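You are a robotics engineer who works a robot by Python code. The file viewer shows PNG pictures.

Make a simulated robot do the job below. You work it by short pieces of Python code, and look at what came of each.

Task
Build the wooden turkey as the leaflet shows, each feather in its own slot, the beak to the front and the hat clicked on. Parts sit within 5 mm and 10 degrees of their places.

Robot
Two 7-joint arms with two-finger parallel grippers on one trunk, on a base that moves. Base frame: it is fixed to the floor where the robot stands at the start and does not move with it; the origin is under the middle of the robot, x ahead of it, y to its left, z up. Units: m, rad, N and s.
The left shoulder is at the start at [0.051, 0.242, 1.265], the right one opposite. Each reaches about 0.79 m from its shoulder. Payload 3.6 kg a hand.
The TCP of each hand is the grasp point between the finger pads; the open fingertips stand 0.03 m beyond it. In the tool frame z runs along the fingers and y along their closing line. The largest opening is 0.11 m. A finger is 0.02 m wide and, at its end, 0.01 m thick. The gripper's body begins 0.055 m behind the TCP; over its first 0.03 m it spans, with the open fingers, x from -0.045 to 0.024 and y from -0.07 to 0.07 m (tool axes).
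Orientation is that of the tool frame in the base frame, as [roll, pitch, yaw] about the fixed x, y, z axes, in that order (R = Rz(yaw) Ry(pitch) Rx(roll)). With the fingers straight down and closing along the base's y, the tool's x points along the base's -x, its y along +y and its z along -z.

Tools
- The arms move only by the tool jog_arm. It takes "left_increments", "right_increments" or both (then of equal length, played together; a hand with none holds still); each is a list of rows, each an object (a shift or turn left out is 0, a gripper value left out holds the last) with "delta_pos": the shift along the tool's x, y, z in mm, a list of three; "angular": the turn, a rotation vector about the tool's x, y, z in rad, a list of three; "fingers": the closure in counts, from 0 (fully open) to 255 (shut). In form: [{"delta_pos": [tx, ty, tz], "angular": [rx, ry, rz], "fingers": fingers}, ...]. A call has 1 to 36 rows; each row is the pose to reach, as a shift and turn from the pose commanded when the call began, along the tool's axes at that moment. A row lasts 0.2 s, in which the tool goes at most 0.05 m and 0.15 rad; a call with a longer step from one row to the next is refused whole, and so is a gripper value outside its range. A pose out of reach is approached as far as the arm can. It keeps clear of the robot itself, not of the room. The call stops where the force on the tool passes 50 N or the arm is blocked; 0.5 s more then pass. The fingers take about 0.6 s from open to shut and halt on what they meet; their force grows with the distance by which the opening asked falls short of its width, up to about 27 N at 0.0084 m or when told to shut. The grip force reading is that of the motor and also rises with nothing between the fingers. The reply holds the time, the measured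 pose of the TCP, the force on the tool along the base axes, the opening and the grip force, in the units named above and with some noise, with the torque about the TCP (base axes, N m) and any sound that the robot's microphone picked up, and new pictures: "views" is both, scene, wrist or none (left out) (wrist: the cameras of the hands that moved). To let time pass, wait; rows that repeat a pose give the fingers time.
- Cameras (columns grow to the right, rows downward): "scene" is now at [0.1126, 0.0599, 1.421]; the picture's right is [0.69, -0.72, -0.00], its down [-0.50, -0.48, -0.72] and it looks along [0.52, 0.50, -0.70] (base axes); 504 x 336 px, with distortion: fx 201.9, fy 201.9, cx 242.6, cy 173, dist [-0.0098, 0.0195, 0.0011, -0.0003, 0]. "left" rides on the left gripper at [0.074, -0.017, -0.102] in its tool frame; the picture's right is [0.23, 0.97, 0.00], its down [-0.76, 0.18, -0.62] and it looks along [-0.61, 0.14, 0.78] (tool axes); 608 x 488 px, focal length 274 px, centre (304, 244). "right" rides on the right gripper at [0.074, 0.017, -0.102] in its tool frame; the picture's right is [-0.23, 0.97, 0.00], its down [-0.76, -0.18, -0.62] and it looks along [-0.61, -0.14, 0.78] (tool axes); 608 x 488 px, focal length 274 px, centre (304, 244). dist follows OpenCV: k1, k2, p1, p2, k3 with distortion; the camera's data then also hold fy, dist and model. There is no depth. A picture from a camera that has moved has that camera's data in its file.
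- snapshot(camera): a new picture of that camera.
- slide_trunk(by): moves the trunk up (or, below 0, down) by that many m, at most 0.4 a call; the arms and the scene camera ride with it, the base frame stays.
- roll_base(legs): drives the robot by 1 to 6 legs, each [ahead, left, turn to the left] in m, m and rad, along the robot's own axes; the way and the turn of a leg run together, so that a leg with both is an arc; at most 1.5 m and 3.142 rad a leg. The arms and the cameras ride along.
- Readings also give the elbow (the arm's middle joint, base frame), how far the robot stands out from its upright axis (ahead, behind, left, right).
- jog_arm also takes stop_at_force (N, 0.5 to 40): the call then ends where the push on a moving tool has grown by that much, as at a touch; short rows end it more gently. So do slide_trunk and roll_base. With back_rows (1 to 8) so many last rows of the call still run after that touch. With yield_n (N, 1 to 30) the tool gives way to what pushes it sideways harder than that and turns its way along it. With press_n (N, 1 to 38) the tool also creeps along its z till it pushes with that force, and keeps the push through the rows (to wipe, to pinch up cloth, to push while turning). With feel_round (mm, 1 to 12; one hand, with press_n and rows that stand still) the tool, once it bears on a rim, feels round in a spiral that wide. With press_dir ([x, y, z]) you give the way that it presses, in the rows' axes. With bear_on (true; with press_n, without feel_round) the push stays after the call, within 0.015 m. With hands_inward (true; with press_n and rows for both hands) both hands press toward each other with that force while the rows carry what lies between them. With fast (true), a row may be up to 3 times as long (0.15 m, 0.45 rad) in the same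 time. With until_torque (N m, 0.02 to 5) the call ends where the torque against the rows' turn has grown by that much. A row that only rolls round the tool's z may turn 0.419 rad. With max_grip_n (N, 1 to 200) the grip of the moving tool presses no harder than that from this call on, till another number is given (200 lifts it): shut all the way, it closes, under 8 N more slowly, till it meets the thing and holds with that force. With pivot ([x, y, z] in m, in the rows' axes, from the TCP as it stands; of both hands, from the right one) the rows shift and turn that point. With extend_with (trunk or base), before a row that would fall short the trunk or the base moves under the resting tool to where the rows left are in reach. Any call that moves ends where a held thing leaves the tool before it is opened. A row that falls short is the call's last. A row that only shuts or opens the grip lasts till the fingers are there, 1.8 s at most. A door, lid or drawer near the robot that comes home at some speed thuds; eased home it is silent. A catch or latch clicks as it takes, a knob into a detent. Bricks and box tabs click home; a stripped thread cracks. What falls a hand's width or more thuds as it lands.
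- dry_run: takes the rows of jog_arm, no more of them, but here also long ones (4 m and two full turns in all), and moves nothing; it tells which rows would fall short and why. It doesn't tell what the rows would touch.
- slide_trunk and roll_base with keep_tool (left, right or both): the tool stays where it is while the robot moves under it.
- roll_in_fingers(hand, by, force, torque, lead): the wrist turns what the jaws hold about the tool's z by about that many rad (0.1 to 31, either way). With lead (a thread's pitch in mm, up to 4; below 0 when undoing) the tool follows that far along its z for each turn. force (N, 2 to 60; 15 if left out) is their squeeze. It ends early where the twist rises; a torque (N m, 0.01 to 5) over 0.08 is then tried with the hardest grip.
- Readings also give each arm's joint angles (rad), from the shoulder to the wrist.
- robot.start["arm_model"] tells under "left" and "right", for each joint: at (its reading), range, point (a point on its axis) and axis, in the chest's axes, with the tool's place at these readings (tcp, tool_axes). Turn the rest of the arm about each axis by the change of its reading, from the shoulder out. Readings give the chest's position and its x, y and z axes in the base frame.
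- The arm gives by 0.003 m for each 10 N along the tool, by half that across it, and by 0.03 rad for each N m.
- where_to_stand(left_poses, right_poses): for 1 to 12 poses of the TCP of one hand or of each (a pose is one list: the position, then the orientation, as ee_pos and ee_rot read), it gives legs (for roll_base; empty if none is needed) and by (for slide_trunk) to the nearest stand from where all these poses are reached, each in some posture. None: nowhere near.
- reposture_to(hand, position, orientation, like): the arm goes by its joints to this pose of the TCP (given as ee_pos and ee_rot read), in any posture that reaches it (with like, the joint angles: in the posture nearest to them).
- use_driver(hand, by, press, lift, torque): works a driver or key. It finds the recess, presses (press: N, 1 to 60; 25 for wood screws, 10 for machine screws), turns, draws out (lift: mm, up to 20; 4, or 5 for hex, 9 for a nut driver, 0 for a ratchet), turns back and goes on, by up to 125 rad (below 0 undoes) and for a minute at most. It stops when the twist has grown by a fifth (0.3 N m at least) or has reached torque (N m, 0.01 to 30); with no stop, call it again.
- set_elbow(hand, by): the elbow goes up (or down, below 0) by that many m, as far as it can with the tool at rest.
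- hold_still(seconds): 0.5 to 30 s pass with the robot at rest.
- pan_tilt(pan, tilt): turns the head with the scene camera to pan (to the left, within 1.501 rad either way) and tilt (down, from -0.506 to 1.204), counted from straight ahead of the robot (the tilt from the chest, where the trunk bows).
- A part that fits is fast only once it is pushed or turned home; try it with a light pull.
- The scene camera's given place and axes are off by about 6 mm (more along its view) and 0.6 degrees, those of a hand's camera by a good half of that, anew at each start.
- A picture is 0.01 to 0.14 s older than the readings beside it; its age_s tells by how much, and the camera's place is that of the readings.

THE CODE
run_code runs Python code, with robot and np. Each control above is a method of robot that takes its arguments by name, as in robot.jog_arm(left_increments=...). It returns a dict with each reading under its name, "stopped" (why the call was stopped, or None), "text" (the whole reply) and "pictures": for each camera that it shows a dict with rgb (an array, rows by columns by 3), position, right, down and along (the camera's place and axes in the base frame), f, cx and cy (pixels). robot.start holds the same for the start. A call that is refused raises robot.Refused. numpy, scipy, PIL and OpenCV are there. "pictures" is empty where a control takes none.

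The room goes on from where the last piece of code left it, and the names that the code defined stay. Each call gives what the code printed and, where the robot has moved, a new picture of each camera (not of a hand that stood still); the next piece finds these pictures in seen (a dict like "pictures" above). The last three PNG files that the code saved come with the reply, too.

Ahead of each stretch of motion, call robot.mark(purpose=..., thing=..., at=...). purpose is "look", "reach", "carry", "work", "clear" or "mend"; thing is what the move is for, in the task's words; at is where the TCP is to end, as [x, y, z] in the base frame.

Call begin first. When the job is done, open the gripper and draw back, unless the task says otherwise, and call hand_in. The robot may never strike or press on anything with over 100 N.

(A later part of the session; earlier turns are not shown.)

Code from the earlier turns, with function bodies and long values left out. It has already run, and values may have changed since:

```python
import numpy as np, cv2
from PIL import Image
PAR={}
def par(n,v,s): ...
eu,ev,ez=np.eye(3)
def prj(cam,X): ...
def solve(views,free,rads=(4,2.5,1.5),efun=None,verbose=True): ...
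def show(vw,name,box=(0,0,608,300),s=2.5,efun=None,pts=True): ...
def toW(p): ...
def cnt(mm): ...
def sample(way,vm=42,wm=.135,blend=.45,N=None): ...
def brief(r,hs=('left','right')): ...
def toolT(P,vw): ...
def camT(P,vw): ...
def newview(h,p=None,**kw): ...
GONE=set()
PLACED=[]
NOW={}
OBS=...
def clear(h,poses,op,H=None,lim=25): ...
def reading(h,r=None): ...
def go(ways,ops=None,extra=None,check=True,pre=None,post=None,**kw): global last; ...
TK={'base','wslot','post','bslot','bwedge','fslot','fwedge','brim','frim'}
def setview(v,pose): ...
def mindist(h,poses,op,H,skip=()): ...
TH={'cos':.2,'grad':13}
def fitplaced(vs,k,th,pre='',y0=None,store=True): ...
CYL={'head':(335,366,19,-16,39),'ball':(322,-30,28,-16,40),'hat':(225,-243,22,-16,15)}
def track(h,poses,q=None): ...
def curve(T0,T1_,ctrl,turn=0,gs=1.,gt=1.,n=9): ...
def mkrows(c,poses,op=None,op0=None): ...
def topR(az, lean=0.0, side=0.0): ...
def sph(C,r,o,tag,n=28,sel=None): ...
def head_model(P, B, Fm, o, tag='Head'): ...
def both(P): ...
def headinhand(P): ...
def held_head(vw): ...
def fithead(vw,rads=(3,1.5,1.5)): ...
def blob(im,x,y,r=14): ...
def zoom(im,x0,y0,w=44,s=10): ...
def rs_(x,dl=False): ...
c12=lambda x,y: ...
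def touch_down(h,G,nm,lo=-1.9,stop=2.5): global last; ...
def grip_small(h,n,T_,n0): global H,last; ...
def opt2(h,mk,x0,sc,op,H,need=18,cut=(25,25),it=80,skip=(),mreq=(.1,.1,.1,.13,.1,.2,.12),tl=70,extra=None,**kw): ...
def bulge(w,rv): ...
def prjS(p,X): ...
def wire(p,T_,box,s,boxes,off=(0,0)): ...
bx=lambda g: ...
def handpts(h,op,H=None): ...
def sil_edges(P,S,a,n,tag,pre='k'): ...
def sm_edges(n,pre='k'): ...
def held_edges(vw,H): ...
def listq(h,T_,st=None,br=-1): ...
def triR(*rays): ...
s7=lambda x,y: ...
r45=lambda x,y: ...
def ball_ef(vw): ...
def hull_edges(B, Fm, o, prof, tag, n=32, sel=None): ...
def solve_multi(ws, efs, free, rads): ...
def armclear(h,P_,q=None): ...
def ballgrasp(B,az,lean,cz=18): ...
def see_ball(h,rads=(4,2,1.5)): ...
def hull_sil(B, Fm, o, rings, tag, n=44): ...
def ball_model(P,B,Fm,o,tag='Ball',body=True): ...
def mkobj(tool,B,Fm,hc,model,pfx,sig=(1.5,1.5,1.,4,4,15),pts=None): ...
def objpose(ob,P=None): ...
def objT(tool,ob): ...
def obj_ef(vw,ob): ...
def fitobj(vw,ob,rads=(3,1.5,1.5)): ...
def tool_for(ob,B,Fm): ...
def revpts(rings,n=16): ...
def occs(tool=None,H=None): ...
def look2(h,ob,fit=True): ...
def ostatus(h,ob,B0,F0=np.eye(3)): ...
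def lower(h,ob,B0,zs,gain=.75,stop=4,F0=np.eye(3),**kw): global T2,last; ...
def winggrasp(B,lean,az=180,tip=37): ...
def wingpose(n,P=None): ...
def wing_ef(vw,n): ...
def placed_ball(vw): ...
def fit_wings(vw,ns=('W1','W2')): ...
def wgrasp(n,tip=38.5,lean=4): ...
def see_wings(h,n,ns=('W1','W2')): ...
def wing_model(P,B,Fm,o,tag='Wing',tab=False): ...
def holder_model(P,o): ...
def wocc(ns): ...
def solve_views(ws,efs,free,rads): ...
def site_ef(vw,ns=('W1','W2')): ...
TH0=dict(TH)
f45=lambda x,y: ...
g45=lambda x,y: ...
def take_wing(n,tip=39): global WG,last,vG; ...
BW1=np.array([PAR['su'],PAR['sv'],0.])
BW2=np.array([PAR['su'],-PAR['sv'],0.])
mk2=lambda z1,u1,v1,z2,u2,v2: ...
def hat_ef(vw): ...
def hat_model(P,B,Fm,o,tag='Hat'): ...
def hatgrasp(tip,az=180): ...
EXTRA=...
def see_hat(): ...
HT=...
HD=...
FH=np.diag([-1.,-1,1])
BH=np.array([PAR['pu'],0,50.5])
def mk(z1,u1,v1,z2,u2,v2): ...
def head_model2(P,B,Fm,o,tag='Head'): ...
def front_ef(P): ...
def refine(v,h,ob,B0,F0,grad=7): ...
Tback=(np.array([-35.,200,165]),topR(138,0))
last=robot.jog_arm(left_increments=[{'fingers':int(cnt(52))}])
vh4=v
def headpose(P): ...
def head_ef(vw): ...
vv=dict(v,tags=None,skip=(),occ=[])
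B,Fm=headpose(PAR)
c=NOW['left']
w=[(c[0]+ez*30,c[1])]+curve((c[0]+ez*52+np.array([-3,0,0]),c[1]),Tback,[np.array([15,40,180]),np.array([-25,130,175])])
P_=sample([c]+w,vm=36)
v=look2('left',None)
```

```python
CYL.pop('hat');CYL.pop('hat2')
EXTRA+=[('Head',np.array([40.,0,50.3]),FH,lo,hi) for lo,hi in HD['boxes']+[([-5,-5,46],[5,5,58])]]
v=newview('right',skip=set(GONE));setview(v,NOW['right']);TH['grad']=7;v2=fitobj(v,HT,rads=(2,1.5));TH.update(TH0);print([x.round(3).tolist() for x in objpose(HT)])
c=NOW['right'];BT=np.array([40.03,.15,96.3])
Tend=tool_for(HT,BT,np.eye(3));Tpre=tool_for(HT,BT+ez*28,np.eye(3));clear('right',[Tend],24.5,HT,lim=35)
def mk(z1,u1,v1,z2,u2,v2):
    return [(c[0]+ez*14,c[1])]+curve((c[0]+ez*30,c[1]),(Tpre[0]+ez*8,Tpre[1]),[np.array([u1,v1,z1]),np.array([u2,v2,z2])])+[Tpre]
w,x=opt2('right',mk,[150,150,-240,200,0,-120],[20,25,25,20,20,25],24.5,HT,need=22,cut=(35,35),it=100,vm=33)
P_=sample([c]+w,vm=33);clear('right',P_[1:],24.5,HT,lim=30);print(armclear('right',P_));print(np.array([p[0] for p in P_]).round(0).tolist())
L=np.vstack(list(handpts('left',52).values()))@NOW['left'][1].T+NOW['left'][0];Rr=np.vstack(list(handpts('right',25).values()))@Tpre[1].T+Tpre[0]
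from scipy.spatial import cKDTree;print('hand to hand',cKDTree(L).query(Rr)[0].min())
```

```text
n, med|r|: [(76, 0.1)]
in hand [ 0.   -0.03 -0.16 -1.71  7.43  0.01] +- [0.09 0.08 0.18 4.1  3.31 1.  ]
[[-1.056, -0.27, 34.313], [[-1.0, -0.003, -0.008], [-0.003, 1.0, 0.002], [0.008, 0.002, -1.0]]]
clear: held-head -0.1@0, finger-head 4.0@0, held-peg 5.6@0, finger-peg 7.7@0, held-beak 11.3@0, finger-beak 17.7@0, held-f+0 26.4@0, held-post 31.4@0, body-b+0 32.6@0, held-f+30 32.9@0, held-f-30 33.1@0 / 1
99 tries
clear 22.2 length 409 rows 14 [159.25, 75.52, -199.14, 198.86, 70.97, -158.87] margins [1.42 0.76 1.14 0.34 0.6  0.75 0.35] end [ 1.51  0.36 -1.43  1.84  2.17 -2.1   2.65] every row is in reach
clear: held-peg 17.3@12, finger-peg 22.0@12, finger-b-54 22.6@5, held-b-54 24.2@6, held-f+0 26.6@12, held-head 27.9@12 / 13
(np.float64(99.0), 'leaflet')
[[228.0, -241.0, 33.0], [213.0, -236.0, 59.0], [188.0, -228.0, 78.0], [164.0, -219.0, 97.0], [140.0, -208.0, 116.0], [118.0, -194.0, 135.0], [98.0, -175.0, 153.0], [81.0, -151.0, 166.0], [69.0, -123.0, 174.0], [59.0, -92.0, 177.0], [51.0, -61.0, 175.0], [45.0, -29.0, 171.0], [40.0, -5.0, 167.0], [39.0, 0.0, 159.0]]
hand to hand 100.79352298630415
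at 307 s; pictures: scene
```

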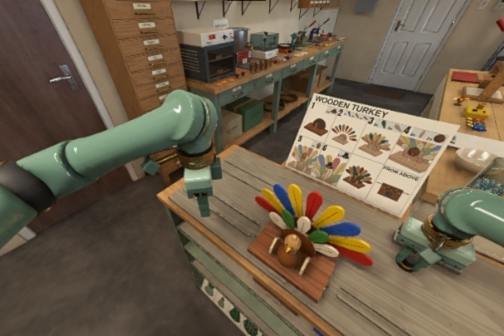

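```python
w=mk(168,68,-215,202,55,-165)
P_=sample([c]+w,vm=33);clear('right',P_[1:],24.5,HT,lim=32)
robot.mark(purpose='carry',thing='hat',at=toW(Tend[0]))
go({'right':w},vm=33)
TH['grad']=7;v=newview('right',skip=set(GONE));setview(v,reading('right'));v2=fitobj(v,HT,rads=(2.5,1.5,1.5));TH.update(TH0)
show(v2,'b.png',(240,120,370,260),7,efun=lambda P:[e for e in obj_ef(v,HT)(P) if e[2]!='none']+[e for e in head_ef(v)(P) if e[2]!='none' and False])
v=look2('right',HT,fit=False);refine(v,'right',HT,BT,np.eye(3));vt1=v
show(dict(v,tags=TK|{'Head'}),'a.png',(130,50,490,300),3,efun=lambda P:front_ef(P)+[e for e in head_ef(v)(P) if e[2]!='none'])
```

```text
clear: held-peg 17.3@13, finger-peg 22.0@13, held-f+0 26.6@13, held-head 27.9@13, finger-head 32.0@13 / 14
t 311.1 stopped: None
  right F [0.0, -0.2, 0.1] open 0.0245 grip 26.6 q [1.513, 0.363, -1.428, 1.84, 2.171, -2.093, 2.646]
  reading-target [ 1.04 -0.53 -2.08  1.25  2.62 -0.66]
n, med|r|: [(76, 0.13)]
in hand [ 0.01 -0.03 -0.11  1.6   5.    0.01] +- [0.09 0.08 0.19 4.23 3.34 1.  ]
score 143 view offset [-2.67 -0.49  0.75  1.05 -4.3   3.49] +- [0.17 0.16 0.11]
  vs readings [-2.26 -0.04  0.61]
n, med|r|: [(282, 0.24)]
[-2.56 -0.67  0.63  2.49 -5.56  5.34]
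foot off (u,v,z) [ 0.38  0.7  26.11] turn mrad [ 2.2 -5.3  3. ]
at 311 s; pictures: scene, right, b.png, a.png
```

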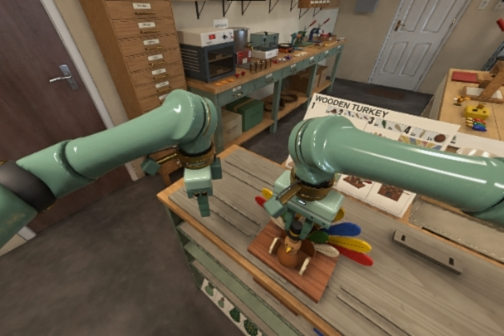

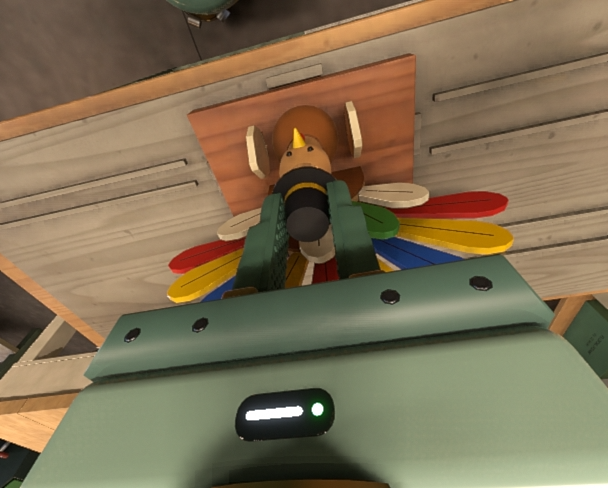

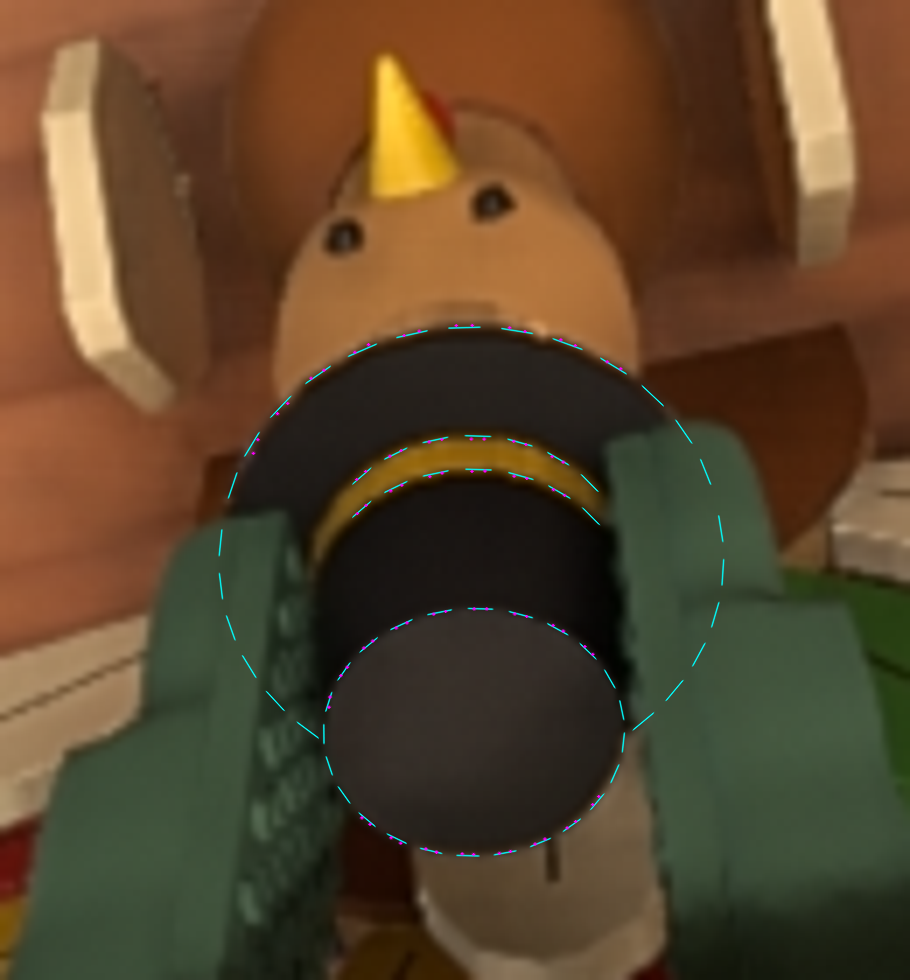

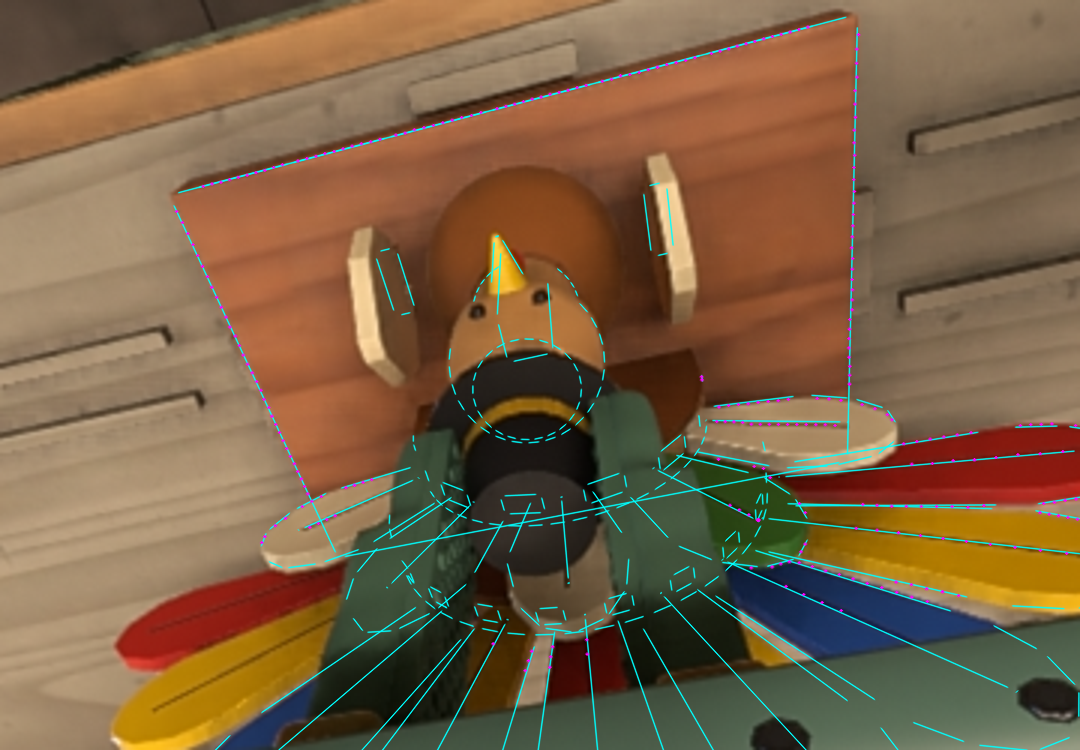

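```python
Y0={k:PAR[k] for k in ['Y%d'%j for j in range(6)]}
def seehead(v):
    for j,s_ in enumerate((.8,.8,.4,6,6,15)): par('Y%d'%j,Y0['Y%d'%j],s_)
    occ=[o for o in occs(toolT(PAR,v),HT) if o[0]=='Held']
    B,Fm=objT(toolT(PAR,v),HT);o=camT(PAR,v)[0]
    def ef(P):
        E=[]
        for e in head_ef(v)(P):
            m=(e[0]+e[1])/2;t=(B[2]+1-m[2])/(o[2]-m[2]);x=m+(o-m)*t
            E.append(e if np.hypot(*(x-B)[:2])>22.5 and x[0]<B[0]-9 else e[:2]+('none',)+e[3:])
        return E
    TH['grad']=5;vv=dict(v,tags=None,skip=(),occ=[]);sd=solve([vv],list(Y0),rads=(2,1.5,1.5),efun=ef);TH.update(TH0)
    Bh,Fh=headpose(PAR);print('head top',(Bh+Fh[:,2]*46).round(2),'hat foot - head top',(B-Bh-Fh[:,2]*46).round(2));return vv,ef,Bh+Fh[:,2]*46
vv,ef,top=seehead(v)
lower('right',HT,np.r_[(top[:2]+BT[:2])/2,BT[2]],[19,14],gain=.85)
v=look2('right',HT,fit=False);refine(v,'right',HT,BT,np.eye(3));vt2=v;vv,ef,top=seehead(v)
show(vv,'b.png',(250,120,360,230),8,efun=lambda P:[e for e in ef(P)+obj_ef(v,HT)(P) if e[2]!='none'])
```

```text
n, med|r|: [(46, 0.14)]
head top [39.74  0.01 96.54] hat foot - head top [ 0.68  0.84 25.87]
t 312.0 stopped: None
  right F [-0.9, -0.7, -0.1] open 0.0245 grip 27.2 q [1.487, 0.363, -1.435, 1.838, 2.136, -2.079, 2.635]
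  F (u,v,z) [-1.1 -0.3 -0.1] torque [-0.02, 0.01, -0.02] 
score 130 view offset [-3.04  1.37  0.71  4.84 -4.33  3.24] +- [0.16 0.17 0.1 ]
  vs readings [-2.84  1.18  0.63]
n, med|r|: [(269, 0.22)]
[-2.98  1.31  0.53  5.94 -6.55  4.93]
foot off (u,v,z) [-0.12  0.42 14.15] turn mrad [ 1.8 -7.3  3.2]
n, med|r|: [(36, 0.13)]
head top [39.51  0.05 96.3 ] hat foot - head top [ 0.39  0.52 14.15]
at 312 s; pictures: scene, right, b.png
```

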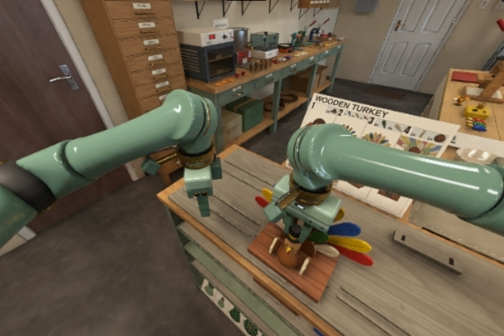

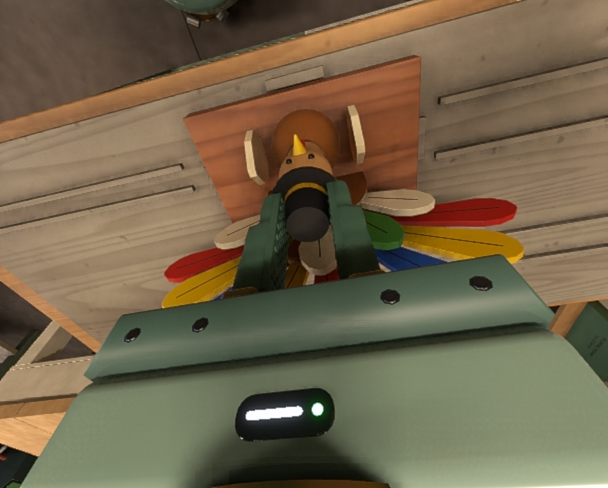

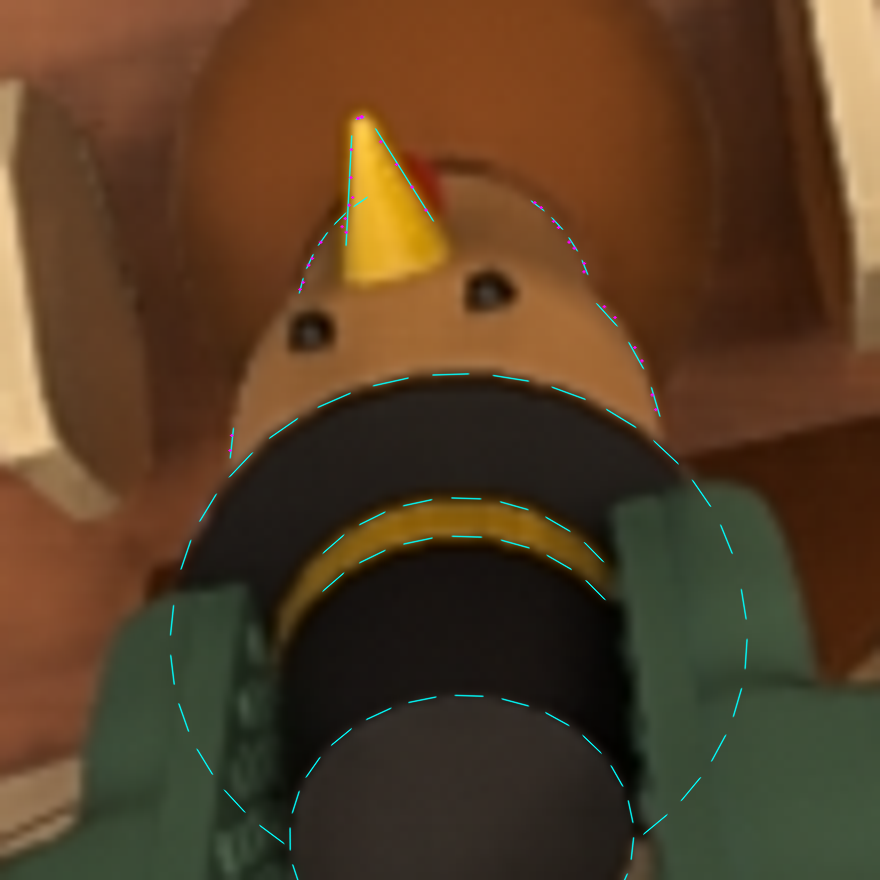

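```python
BT2=np.array([39.65,.08,96.3])
lower('right',HT,BT2,[11.5,8.5,5.5,3,1,-1],gain=.8,stop=5)
print(last['text'][:600])
v=look2('right',HT,fit=False);refine(v,'right',HT,BT,np.eye(3));vt3=v;vv,ef,top=seehead(v)
show(vv,'b.png',(250,120,360,250),8,efun=lambda P:[e for e in ef(P)+obj_ef(v,HT)(P) if e[2]!='none'])
```

```text
t 313.6 stopped: None
  right F [-0.2, 0.2, 0.9] open 0.0245 grip 26.7 q [1.456, 0.365, -1.443, 1.831, 2.1, -2.059, 2.623]
  >> heard: snap
  F (u,v,z) [-0.1  0.3  0.9] torque [-0.01, -0.03, 0.03] 
time: 313.6
left_ee_pos: [0.2194, 0.5488, 1.0749]
left_ee_rot: [-3.14, -0.001, 2.811]
left_contact_force: [-0.1, -0.7, 1.0]
left_torque: [0.01, 0.02, -0.04]
left_opening: 0.0525
left_grip_force: 0.1
left_joint angles: [1.304, 0.651, -1.119, 1.911, 2.285, -2.396, 0.864]
left_elbow: [-0.0556, 0.6011, 1.183]
right_ee_pos: [0.3659, 0.3921, 1.0402]
right_ee_rot: [-3.139, -0.004, -2.743]
right_contact_force: [-0.2, 0.2, 0.9]
right_torque: [-0.01, -0.03, 0.03]
right_opening: 0.0245
right_grip_force: 26.7
right_joint angles: [1.456, 0.365, -1.443, 1.831, 2.1, -2.059, 2.623]
right_elbow: [0.541, 0.1656
score 119 view offset [-0.92  1.28  1.84 -0.7  -1.92  1.62] +- [0.15 0.11 0.1 ]
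  vs readings [-1.07  1.59  1.1 ]
n, med|r|: [(257, 0.22)]
[-0.67  1.04  1.8   1.   -2.2   4.24]
foot off (u,v,z) [ 0.12 -0.88 -0.01] turn mrad [-3.1  4.7 -6.1]
n, med|r|: [(29, 0.11)]
head top [39.59 -0.33 96.29] hat foot - head top [ 0.55 -0.4   0.  ]
at 314 s; pictures: scene, right, b.png
```

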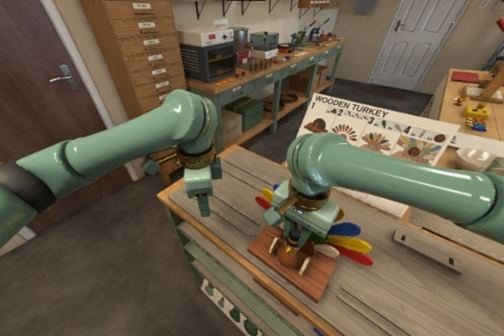

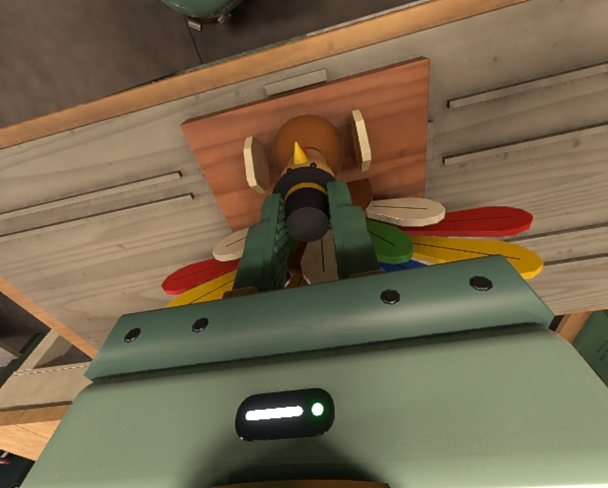

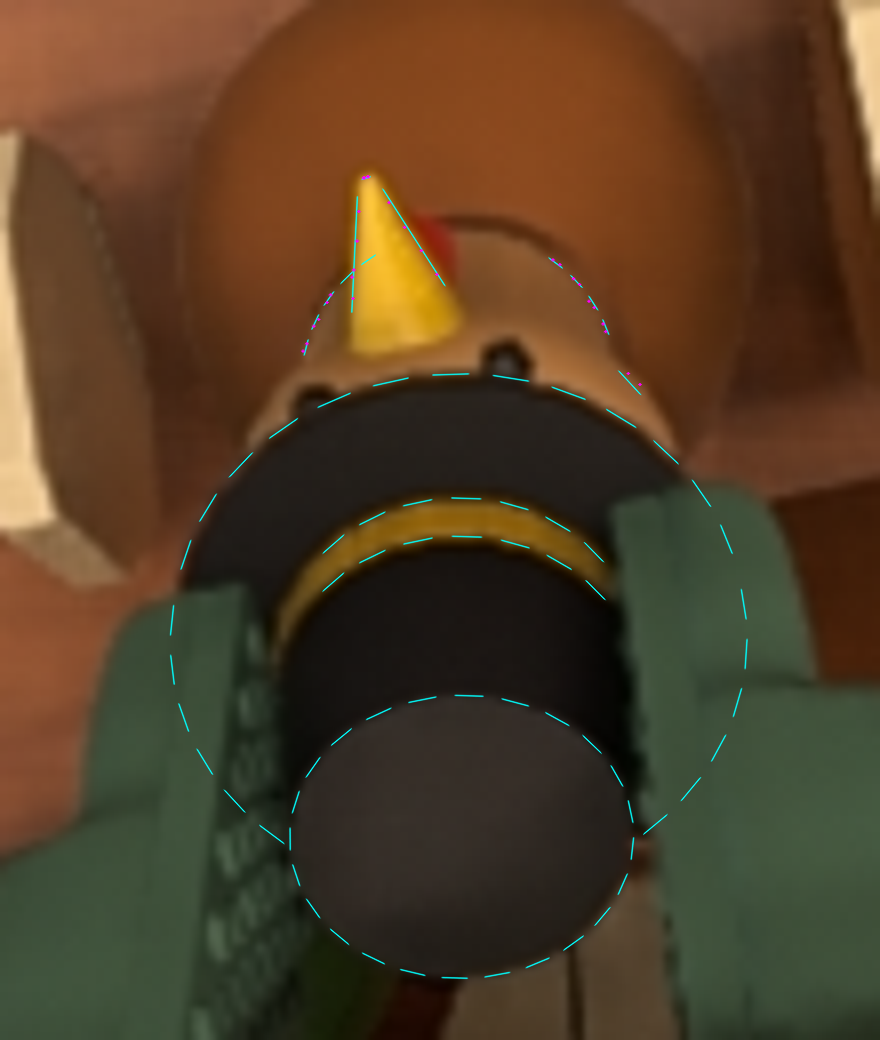

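```python
c=NOW['right'];r0=reading('right');robot.mark(purpose='work',thing='hat',at=toW(c[0]))
rows=mkrows(c,[(c[0]-ez*z,c[1]) for z in(1.5,3,3.5)])
last=robot.jog_arm(right_increments=rows,stop_at_force=10);brief(last,['right']);r1=reading('right');print('sank',(r1[0]-r0[0]).round(2))
v=look2('right',HT,fit=False);refine(v,'right',HT,BT,np.eye(3));vt4=v;vv,ef,top=seehead(v)
```

```text
t 314.4 stopped: None
  right F [-0.3, 1.2, 8.6] open 0.0245 grip 26.7 q [1.454, 0.367, -1.443, 1.833, 2.094, -2.058, 2.623]
sank [-0.32  0.03 -0.5 ]
score 117 view offset [-1.68  0.78  0.81 -0.69 -1.88  1.62] +- [0.15 0.11 0.1 ]
  vs readings [-1.62  1.25  0.35]
n, med|r|: [(254, 0.23)]
[-1.43  0.61  0.77  0.68 -2.26  4.08]
foot off (u,v,z) [-0.11 -0.69 -0.6 ] turn mrad [-1.   2.3 -6.5]
n, med|r|: [(29, 0.17)]
head top [39.41 -0.29 96.3 ] hat foot - head top [ 0.52 -0.25 -0.6 ]
at 314 s; pictures: scene
```

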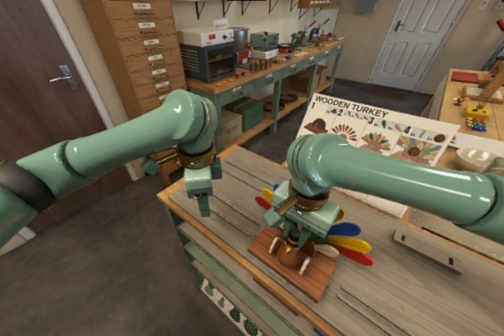

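```python
c=NOW['right']
rows=mkrows(c,[(c[0]+ez*z,c[1]) for z in(3.5,7)])
last=robot.jog_arm(right_increments=rows);brief(last,['right']);r2=reading('right');print('from seat',(r2[0]-r0[0]).round(2))
v=look2('right',HT,fit=False);refine(v,'right',HT,BT,np.eye(3));vt5=v
box=(265,130,345,210);W_=Image.new('RGB',(1440,480))
for i,x in enumerate((vt3,vt4,vt5)): W_.paste(Image.fromarray(x['p']['rgb']).crop(box).resize((480,480),Image.BICUBIC),(480*i,0))
W_.save('a.png')
def cen(x):
    im=x['p']['rgb'][135:168,285:312].astype(float);m=np.clip((im[...,1]-im[...,2]-70)/40,0,1);yy,xx=np.mgrid[135:168,285:312];return np.round([(m*xx).sum()/m.sum(),(m*yy).sum()/m.sum()],2)
print('beak centroid',[cen(x) for x in(vt2,vt3,vt4,vt5)])
```

```text
t 315.2 stopped: None
  right F [-1.8, 1.9, -1.5] open 0.0245 grip 26.6 q [1.461, 0.37, -1.443, 1.838, 2.103, -2.056, 2.623]
from seat [-0.35  0.7   2.2 ]
score 114 view offset [-2.15  0.94 -0.41 -1.85 -3.22  1.99] +- [0.16 0.12 0.1 ]
  vs readings [-1.79  1.12 -0.51]
n, med|r|: [(256, 0.26)]
[-1.95  0.72 -0.51 -0.04 -4.19  4.59]
foot off (u,v,z) [-0.14 -0.92  2.02] turn mrad [ 0.7  4.2 -6.2]
beak centroid [array([297.56, 146.27]), array([298.66, 154.43]), array([298.16, 154.73]), array([298.17, 154.72])]
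at 315 s; pictures: scene, a.png
```

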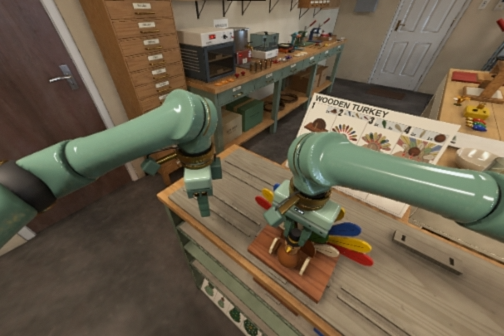

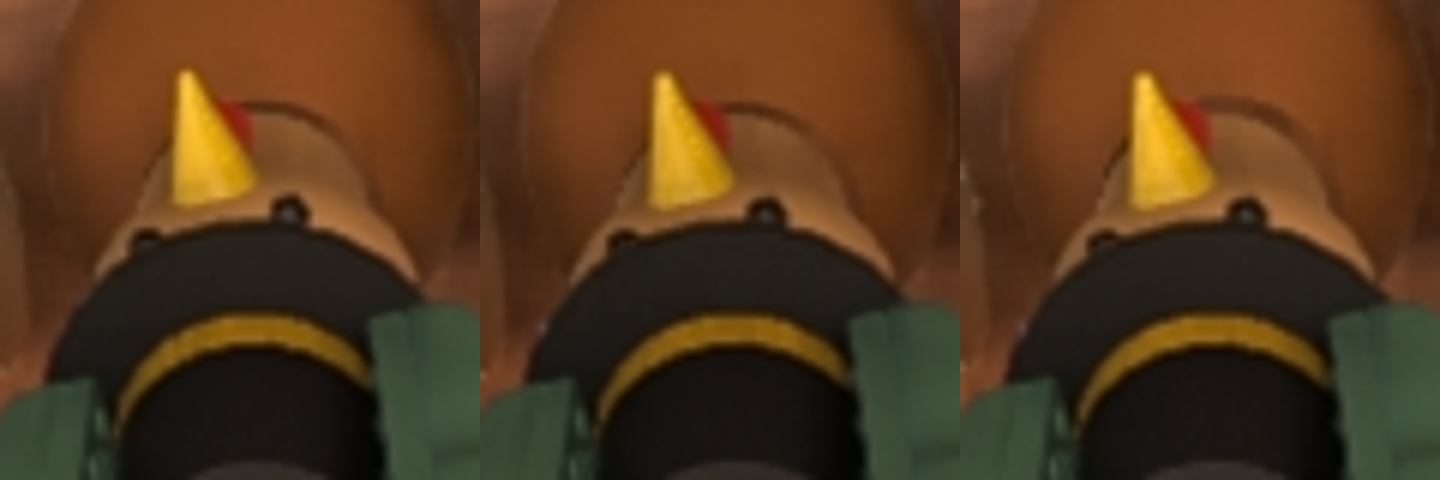

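```python
c=NOW['right']
rows=mkrows(c,[(c[0]+np.array([0,.4,-z]),c[1]) for z in(2,4)])
last=robot.jog_arm(right_increments=rows,stop_at_force=6);brief(last,['right']);r3=reading('right');print('from seat',(r3[0]-r0[0]).round(2))
v=look2('right',HT,fit=False);refine(v,'right',HT,BT,np.eye(3));vt6=v;print(cen(v))
c=NOW['right'];Tfin=(np.array([25.,-135,285]),topR(180,0))
w=[(c[0]+ez*30,c[1])]+curve((c[0]+ez*50+np.array([-2,0,0]),c[1]),Tfin,[np.array([30,-20,235]),np.array([25,-80,275])])
P_=sample([c]+w,vm=36);clear('right',P_,60,None,lim=35);print(np.array([p[0] for p in P_]).round(0).tolist());print(robot.dry_run(right_increments=mkrows(c,P_))['text'][:200],track('right',P_)[-1][0].round(2));clear('right',[Tfin],110,None,lim=130)
```

```text
t 316.1 stopped: None
  right F [0.4, 0.9, 0.9] open 0.0245 grip 27.3 q [1.457, 0.365, -1.447, 1.829, 2.098, -2.056, 2.62]
from seat [ 0.54  1.51 -1.2 ]
score 116 view offset [-1.2   1.05  0.75 -0.47 -2.97  2.37] +- [0.15 0.11 0.1 ]
  vs readings [-1.14  1.08  0.55]
n, med|r|: [(252, 0.23)]
[-0.96  0.81  0.68  1.45 -3.91  4.99]
foot off (u,v,z) [ 0.57 -0.62 -0.53] turn mrad [-3.8  4.4 -6. ]
[298.06 154.82]
clear: finger-head 23.6@0, finger-peg 27.2@0 / 8
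[[40.0, -0.0, 147.0], [37.0, -1.0, 181.0], [33.0, -17.0, 211.0], [30.0, -40.0, 237.0], [27.0, -67.0, 258.0], [26.0, -97.0, 273.0], [25.0, -122.0, 282.0], [25.0, -135.0, 285.0]]
every row is in reach [ 1.89  0.76 -1.38  2.21  2.68 -2.17  2.73]
clear: finger-b-18 115.4@0, finger-b+0 128.9@0 / 1
at 316 s; pictures: scene
```

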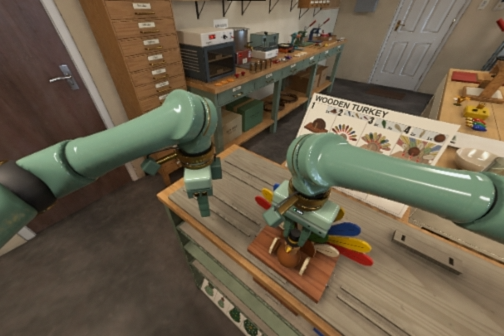

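```python
Tfin=(np.array([60.,-155,285]),topR(180,0))
w=[(c[0]+ez*30,c[1])]+curve((c[0]+ez*50+np.array([-1,0,0]),c[1]),Tfin,[np.array([35,-20,235]),np.array([45,-85,278])])
P_=sample([c]+w,vm=36);clear('right',P_[2:],110,None,lim=45);clear('right',[Tfin],110,None,lim=130);t=robot.dry_run(right_increments=mkrows(c,P_))['text'];assert 'every row' in t,t
robot.mark(purpose='clear',thing='hat',at=toW(Tfin[0]))
last=robot.jog_arm(right_increments=[{'fingers':int(cnt(54))}]);brief(last,['right']);assert last['right_opening']>.048
go({'right':w},{'right':(110,3)},vm=36)
EXTRA+=[('Hat',BT,np.eye(3),lo,hi) for lo,hi in HT['boxes']]
v=look2('right',None);vF=v
cam=camT(PAR,v);q=prj(cam,[np.array([80,0,60.])])[0];print(q)
Image.fromarray(v['p']['rgb']).crop((250,0,608,280)).resize((1253,980),Image.BICUBIC).save('a.png')
show(v,'b.png',(250,0,608,280),3.5)
s=robot.snapshot(camera='scene')['pictures']['scene']['rgb'];Image.fromarray(s).crop((230,165,390,310)).resize((1120,1015),Image.BICUBIC).save('c.png')
```

```text
clear:  / 7
clear: finger-b-18 100.3@0, finger-b-36 113.3@0, finger-b+0 124.1@0 / 1
t 316.8 stopped: None
  right F [-0.4, 0.1, -0.8] open 0.0546 grip 0.1 q [1.456, 0.367, -1.447, 1.831, 2.094, -2.054, 2.62]
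t 319.0 stopped: None
  right F [0.2, -0.6, 0.3] open 0.1099 grip 0.2 q [1.908, 0.869, -1.417, 2.166, 2.669, -2.185, 2.583]
  reading-target [ 0.54 -0.92  0.43  6.59  2.   -1.15]
score 246 view offset [-0.91  1.21  1.83 -0.28 -5.95  0.8 ] +- [0.17 0.2  0.26]
  vs readings [-0.85  1.03  1.08]
[446.6967  98.9085]
at 319 s; pictures: scene, right, a.png, b.png, c.png
```

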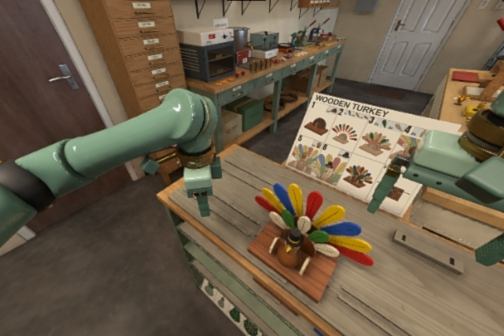

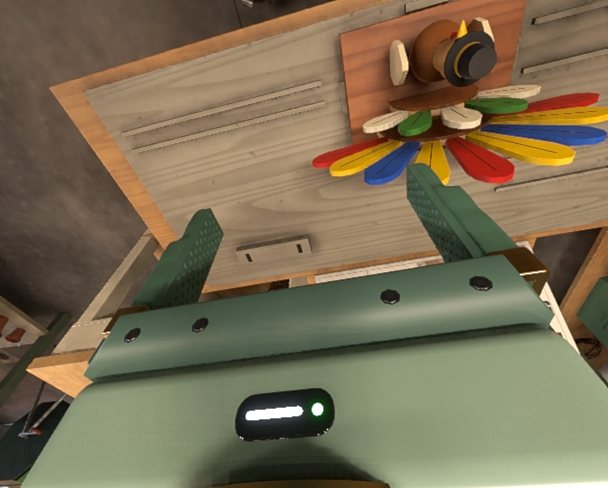

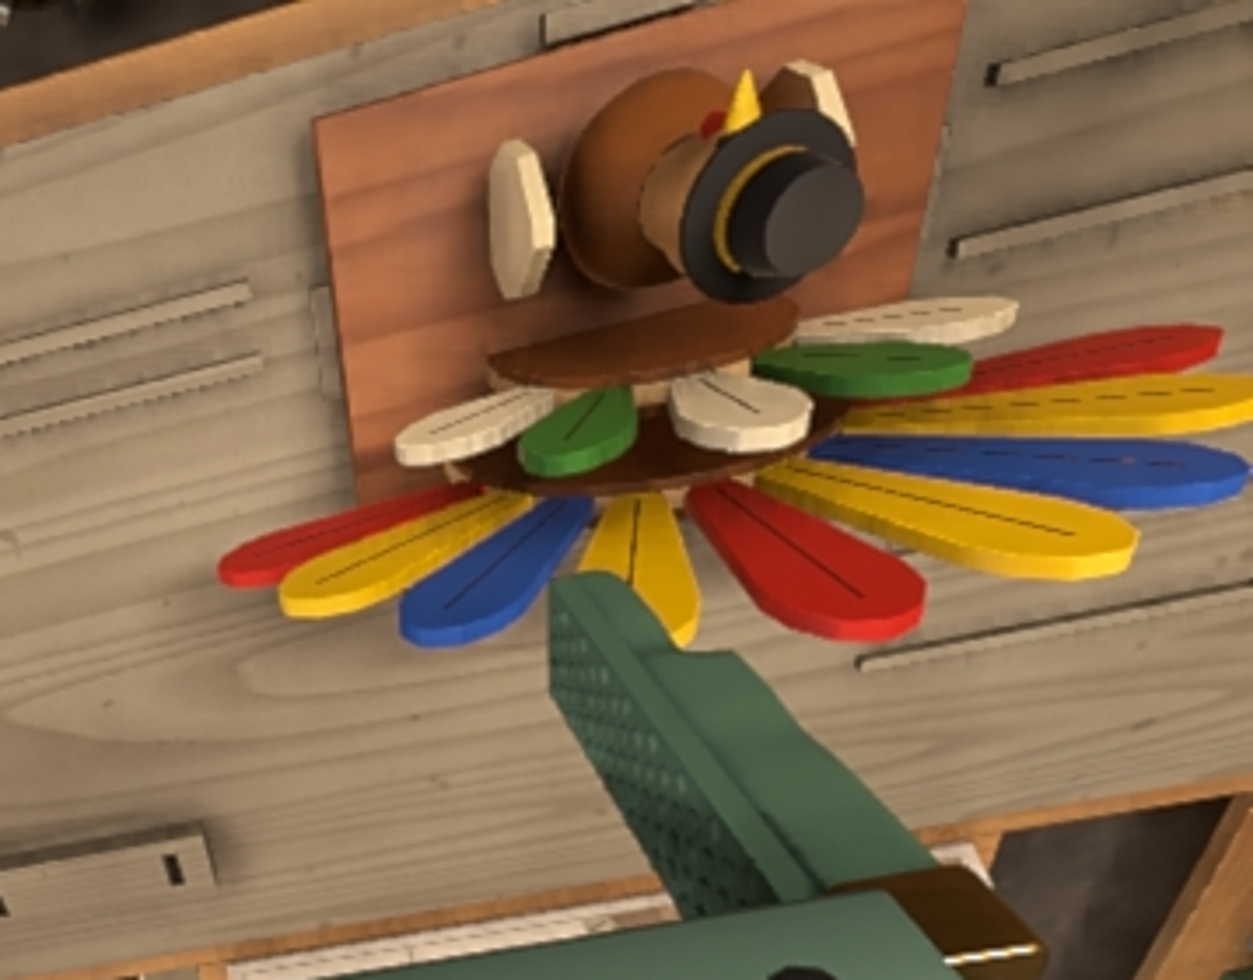

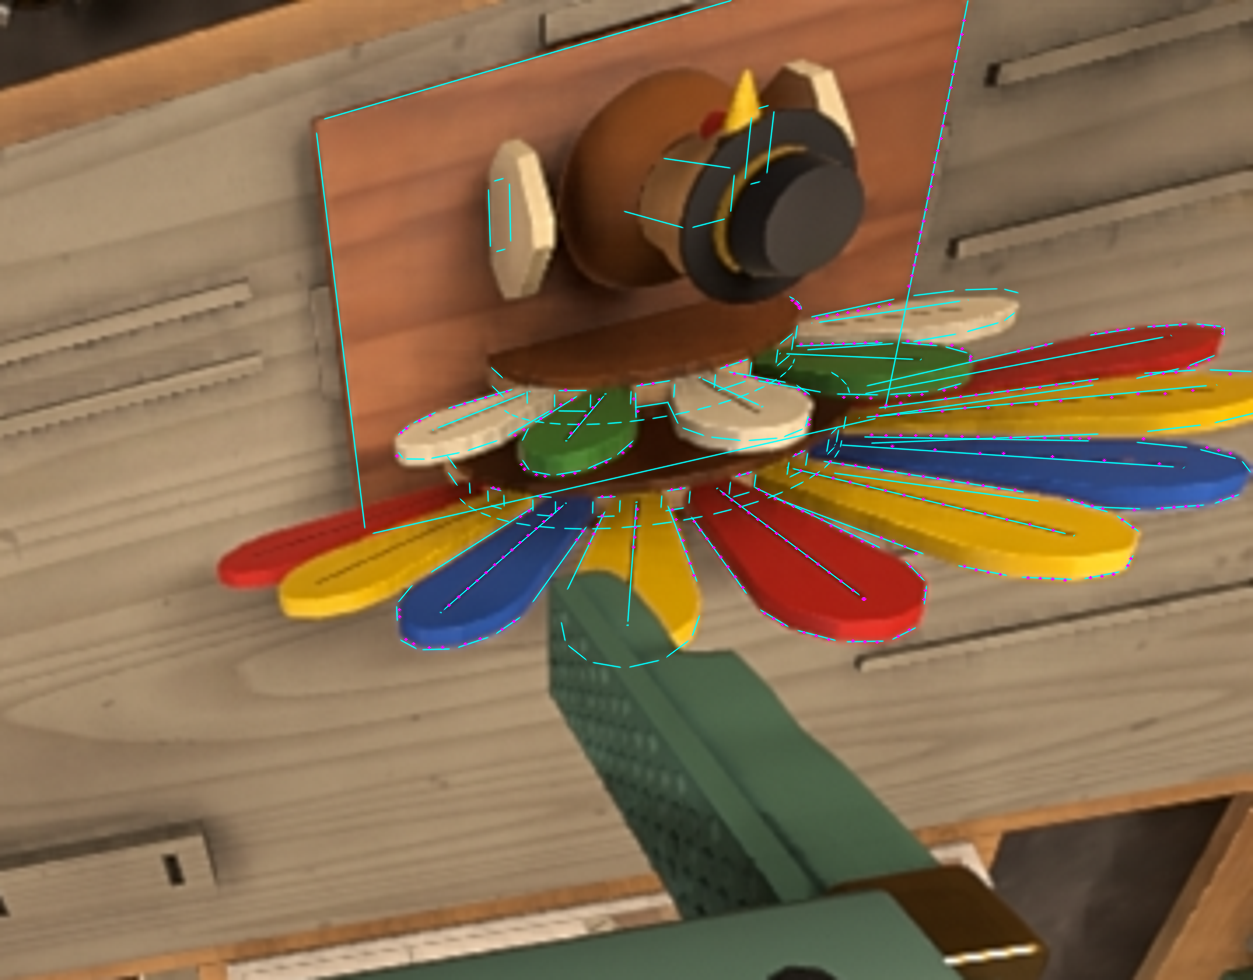

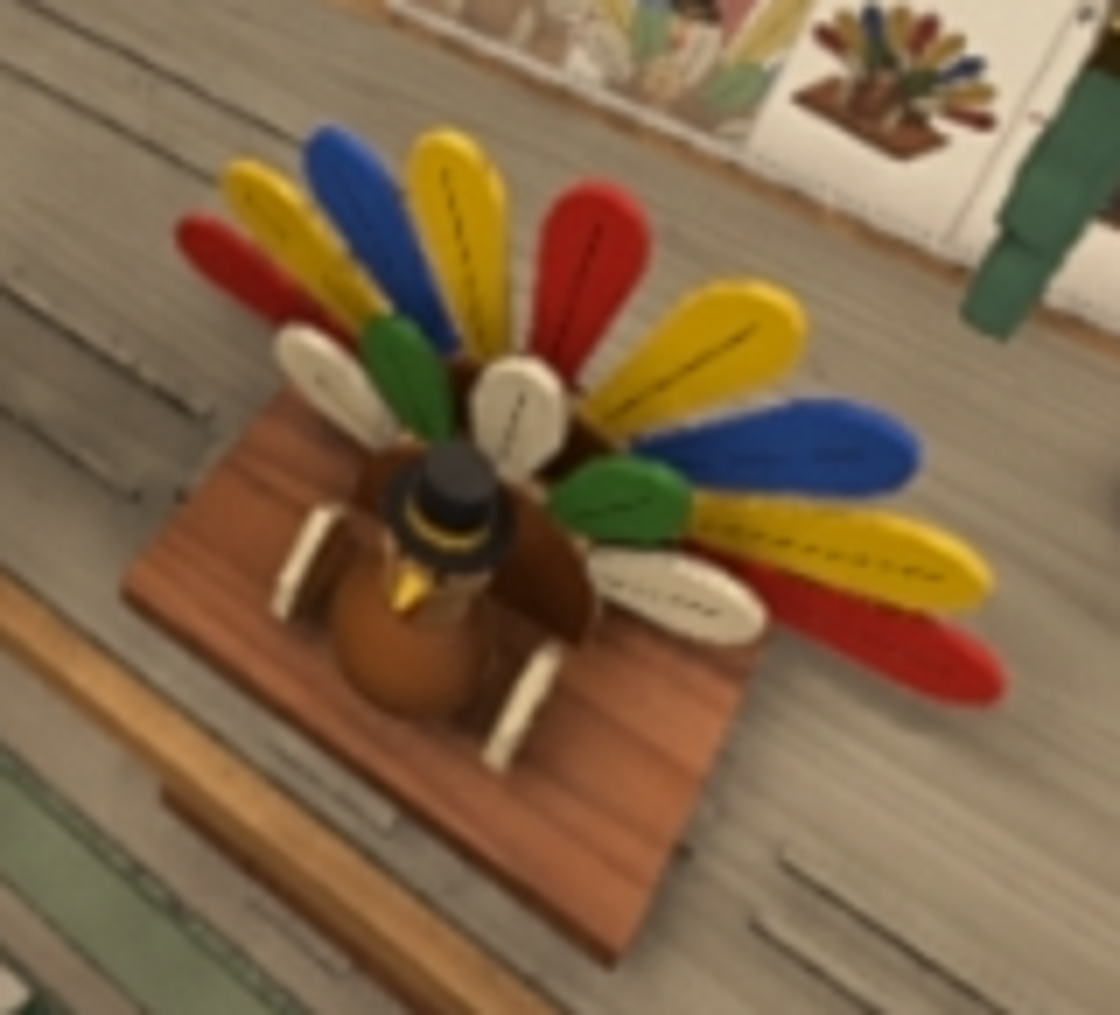

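```python
TH['grad']=9
vs=[vF,vt1]
for k,th,pre in PLACED:
    try: fitplaced(vs,k,th,pre,store=False)
    except Exception as e: print(k,th,'fit failed',e)
TH['grad']=6
def fitfree(name,model,B0,F0,views,sig):
    ks=['Z%d'%j for j in range(6)]
    for k,s_ in zip(ks,sig): par(k,0,s_)
    pose=lambda P:(B0+np.array([P[k] for k in ks[:3]]),cv2.Rodrigues(np.array([P[k] for k in ks[3:]])/1000)[0]@F0)
    efs=[(lambda P,x=x:model(P,*pose(P),camT(P,x)[0],'x')) for x in views]
    print(name,end=' ');return solve_multi([dict(x,occ=[],skip=()) for x in views],efs,ks,(2.5,1.5,1.5))
fitfree('wing L',wing_model,BW1,np.eye(3),[vt1,vh4],(2,2,2,40,40,40));fitfree('wing R',wing_model,BW2,np.eye(3),[vF,vt1,vh4],(2,2,2,40,40,40))
w2,ef=fitfree('hat',hat_model,BT,np.eye(3),[vF],(1,1,2,40,40,1))
TH.update(TH0)
show(w2[0],'a.png',(410,10,520,110),8,efun=lambda P:[e for e in ef(P) if e[2]!='none'])
Image.fromarray(s).crop((280,85,470,225)).resize((1330,980),Image.BICUBIC).save('b.png')
print(last['left_opening'],last['right_opening']);clear('left',[NOW['left']],52,None,lim=160)
```

```text
Lb-72 pts 53 shoulder (out,w,n) [ 0.3 -0.5  0.3] lean in plane -3.7, out of plane 0.0 deg middle off [ 0.2 -3.8  0.3]
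Lb-54 pts 41 shoulder (out,w,n) [ 0.1 -1.1  0.8] lean in plane -4.2, out of plane 2.0 deg middle off [-0.  -4.8  2.5]
Lb-36 pts 29 shoulder (out,w,n) [ 0.2 -0.9  0.4] lean in plane -3.8, out of plane 2.1 deg middle off [ 0.1 -4.2  2.2]
Lb-18 pts 20 shoulder (out,w,n) [ 0.6 -0.7  0.5] lean in plane -3.7, out of plane 1.0 deg middle off [ 0.5 -3.9  1.4]
Lb+72 pts 55 shoulder (out,w,n) [1.2 0.7 0.1] lean in plane 5.3, out of plane 1.8 deg middle off [1.  5.3 1.7]
Lb+54 pts 71 shoulder (out,w,n) [0.4 1.1 0.4] lean in plane 5.0, out of plane 0.9 deg middle off [0.2 5.4 1.2]
Lb+36 pts 51 shoulder (out,w,n) [ 0.9  1.  -0.1] lean in plane 4.0, out of plane -0.2 deg middle off [ 0.7  4.5 -0.2]
Lb+18 pts 55 shoulder (out,w,n) [0.5 0.8 0.2] lean in plane 3.7, out of plane -0.2 deg middle off [0.4 4.  0. ]
Lb+0 pts 59 shoulder (out,w,n) [ 0.6  0.1 -0.1] lean in plane -0.1, out of plane 0.1 deg middle off [ 0.6  0.  -0. ]
Lf+60 pts 60 shoulder (out,w,n) [ 0.8  1.4 -0.2] lean in plane 4.7, out of plane -0.9 deg middle off [ 0.7  3.7 -0.7]
Lf+30 pts 50 shoulder (out,w,n) [-0.4  1.3 -0.3] lean in plane 4.1, out of plane -0.8 deg middle off [-0.4  3.3 -0.7]
Lf-60 pts 47 shoulder (out,w,n) [ 1.  -0.9  0.5] lean in plane -3.8, out of plane -0.1 deg middle off [ 1.  -2.8  0.4]
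Lf-30 pts 22 shoulder (out,w,n) [ 0.5 -1.   0.1] lean in plane -4.1, out of plane -0.4 deg middle off [ 0.4 -3.  -0.1]
Lf+0 pts 41 shoulder (out,w,n) [ 0.1 -0.5  0.3] lean in plane 0.4, out of plane -0.7 deg middle off [ 0.1 -0.4 -0. ]
wing L n, med|r|: [(37, 0.1), (36, 0.08)]
{'Z0': (0.22, 0.17), 'Z1': (-0.35, 0.14), 'Z2': (0.63, 0.38), 'Z3': (-0.79, 3.32), 'Z4': (3.21, 4.39), 'Z5': (-1.24, 3.97)}
wing R n, med|r|: [(44, 0.14), (47, 0.09), (30, 0.1)]
{'Z0': (0.38, 0.12), 'Z1': (-0.24, 0.12), 'Z2': (1.13, 0.17), 'Z3': (-1.67, 3.0), 'Z4': (-3.52, 3.44), 'Z5': (0.56, 3.42)}
hat n, med|r|: [(119, 0.14)]
{'Z0': (0.56, 0.1), 'Z1': (0.8, 0.21), 'Z2': (-1.13, 0.45), 'Z3': (-3.76, 3.65), 'Z4': (0.89, 3.42), 'Z5': (0.01, 1.0)}
0.0525 0.1099
clear: finger-b+54 146.5@0, finger-b+72 147.6@0, finger-railsL 148.5@0, finger-mat 149.7@0, body-b+36 151.6@0, body-b+54 156.6@0, finger-base 157.5@0 / 1
at 319 s; pictures: a.png, b.png
```

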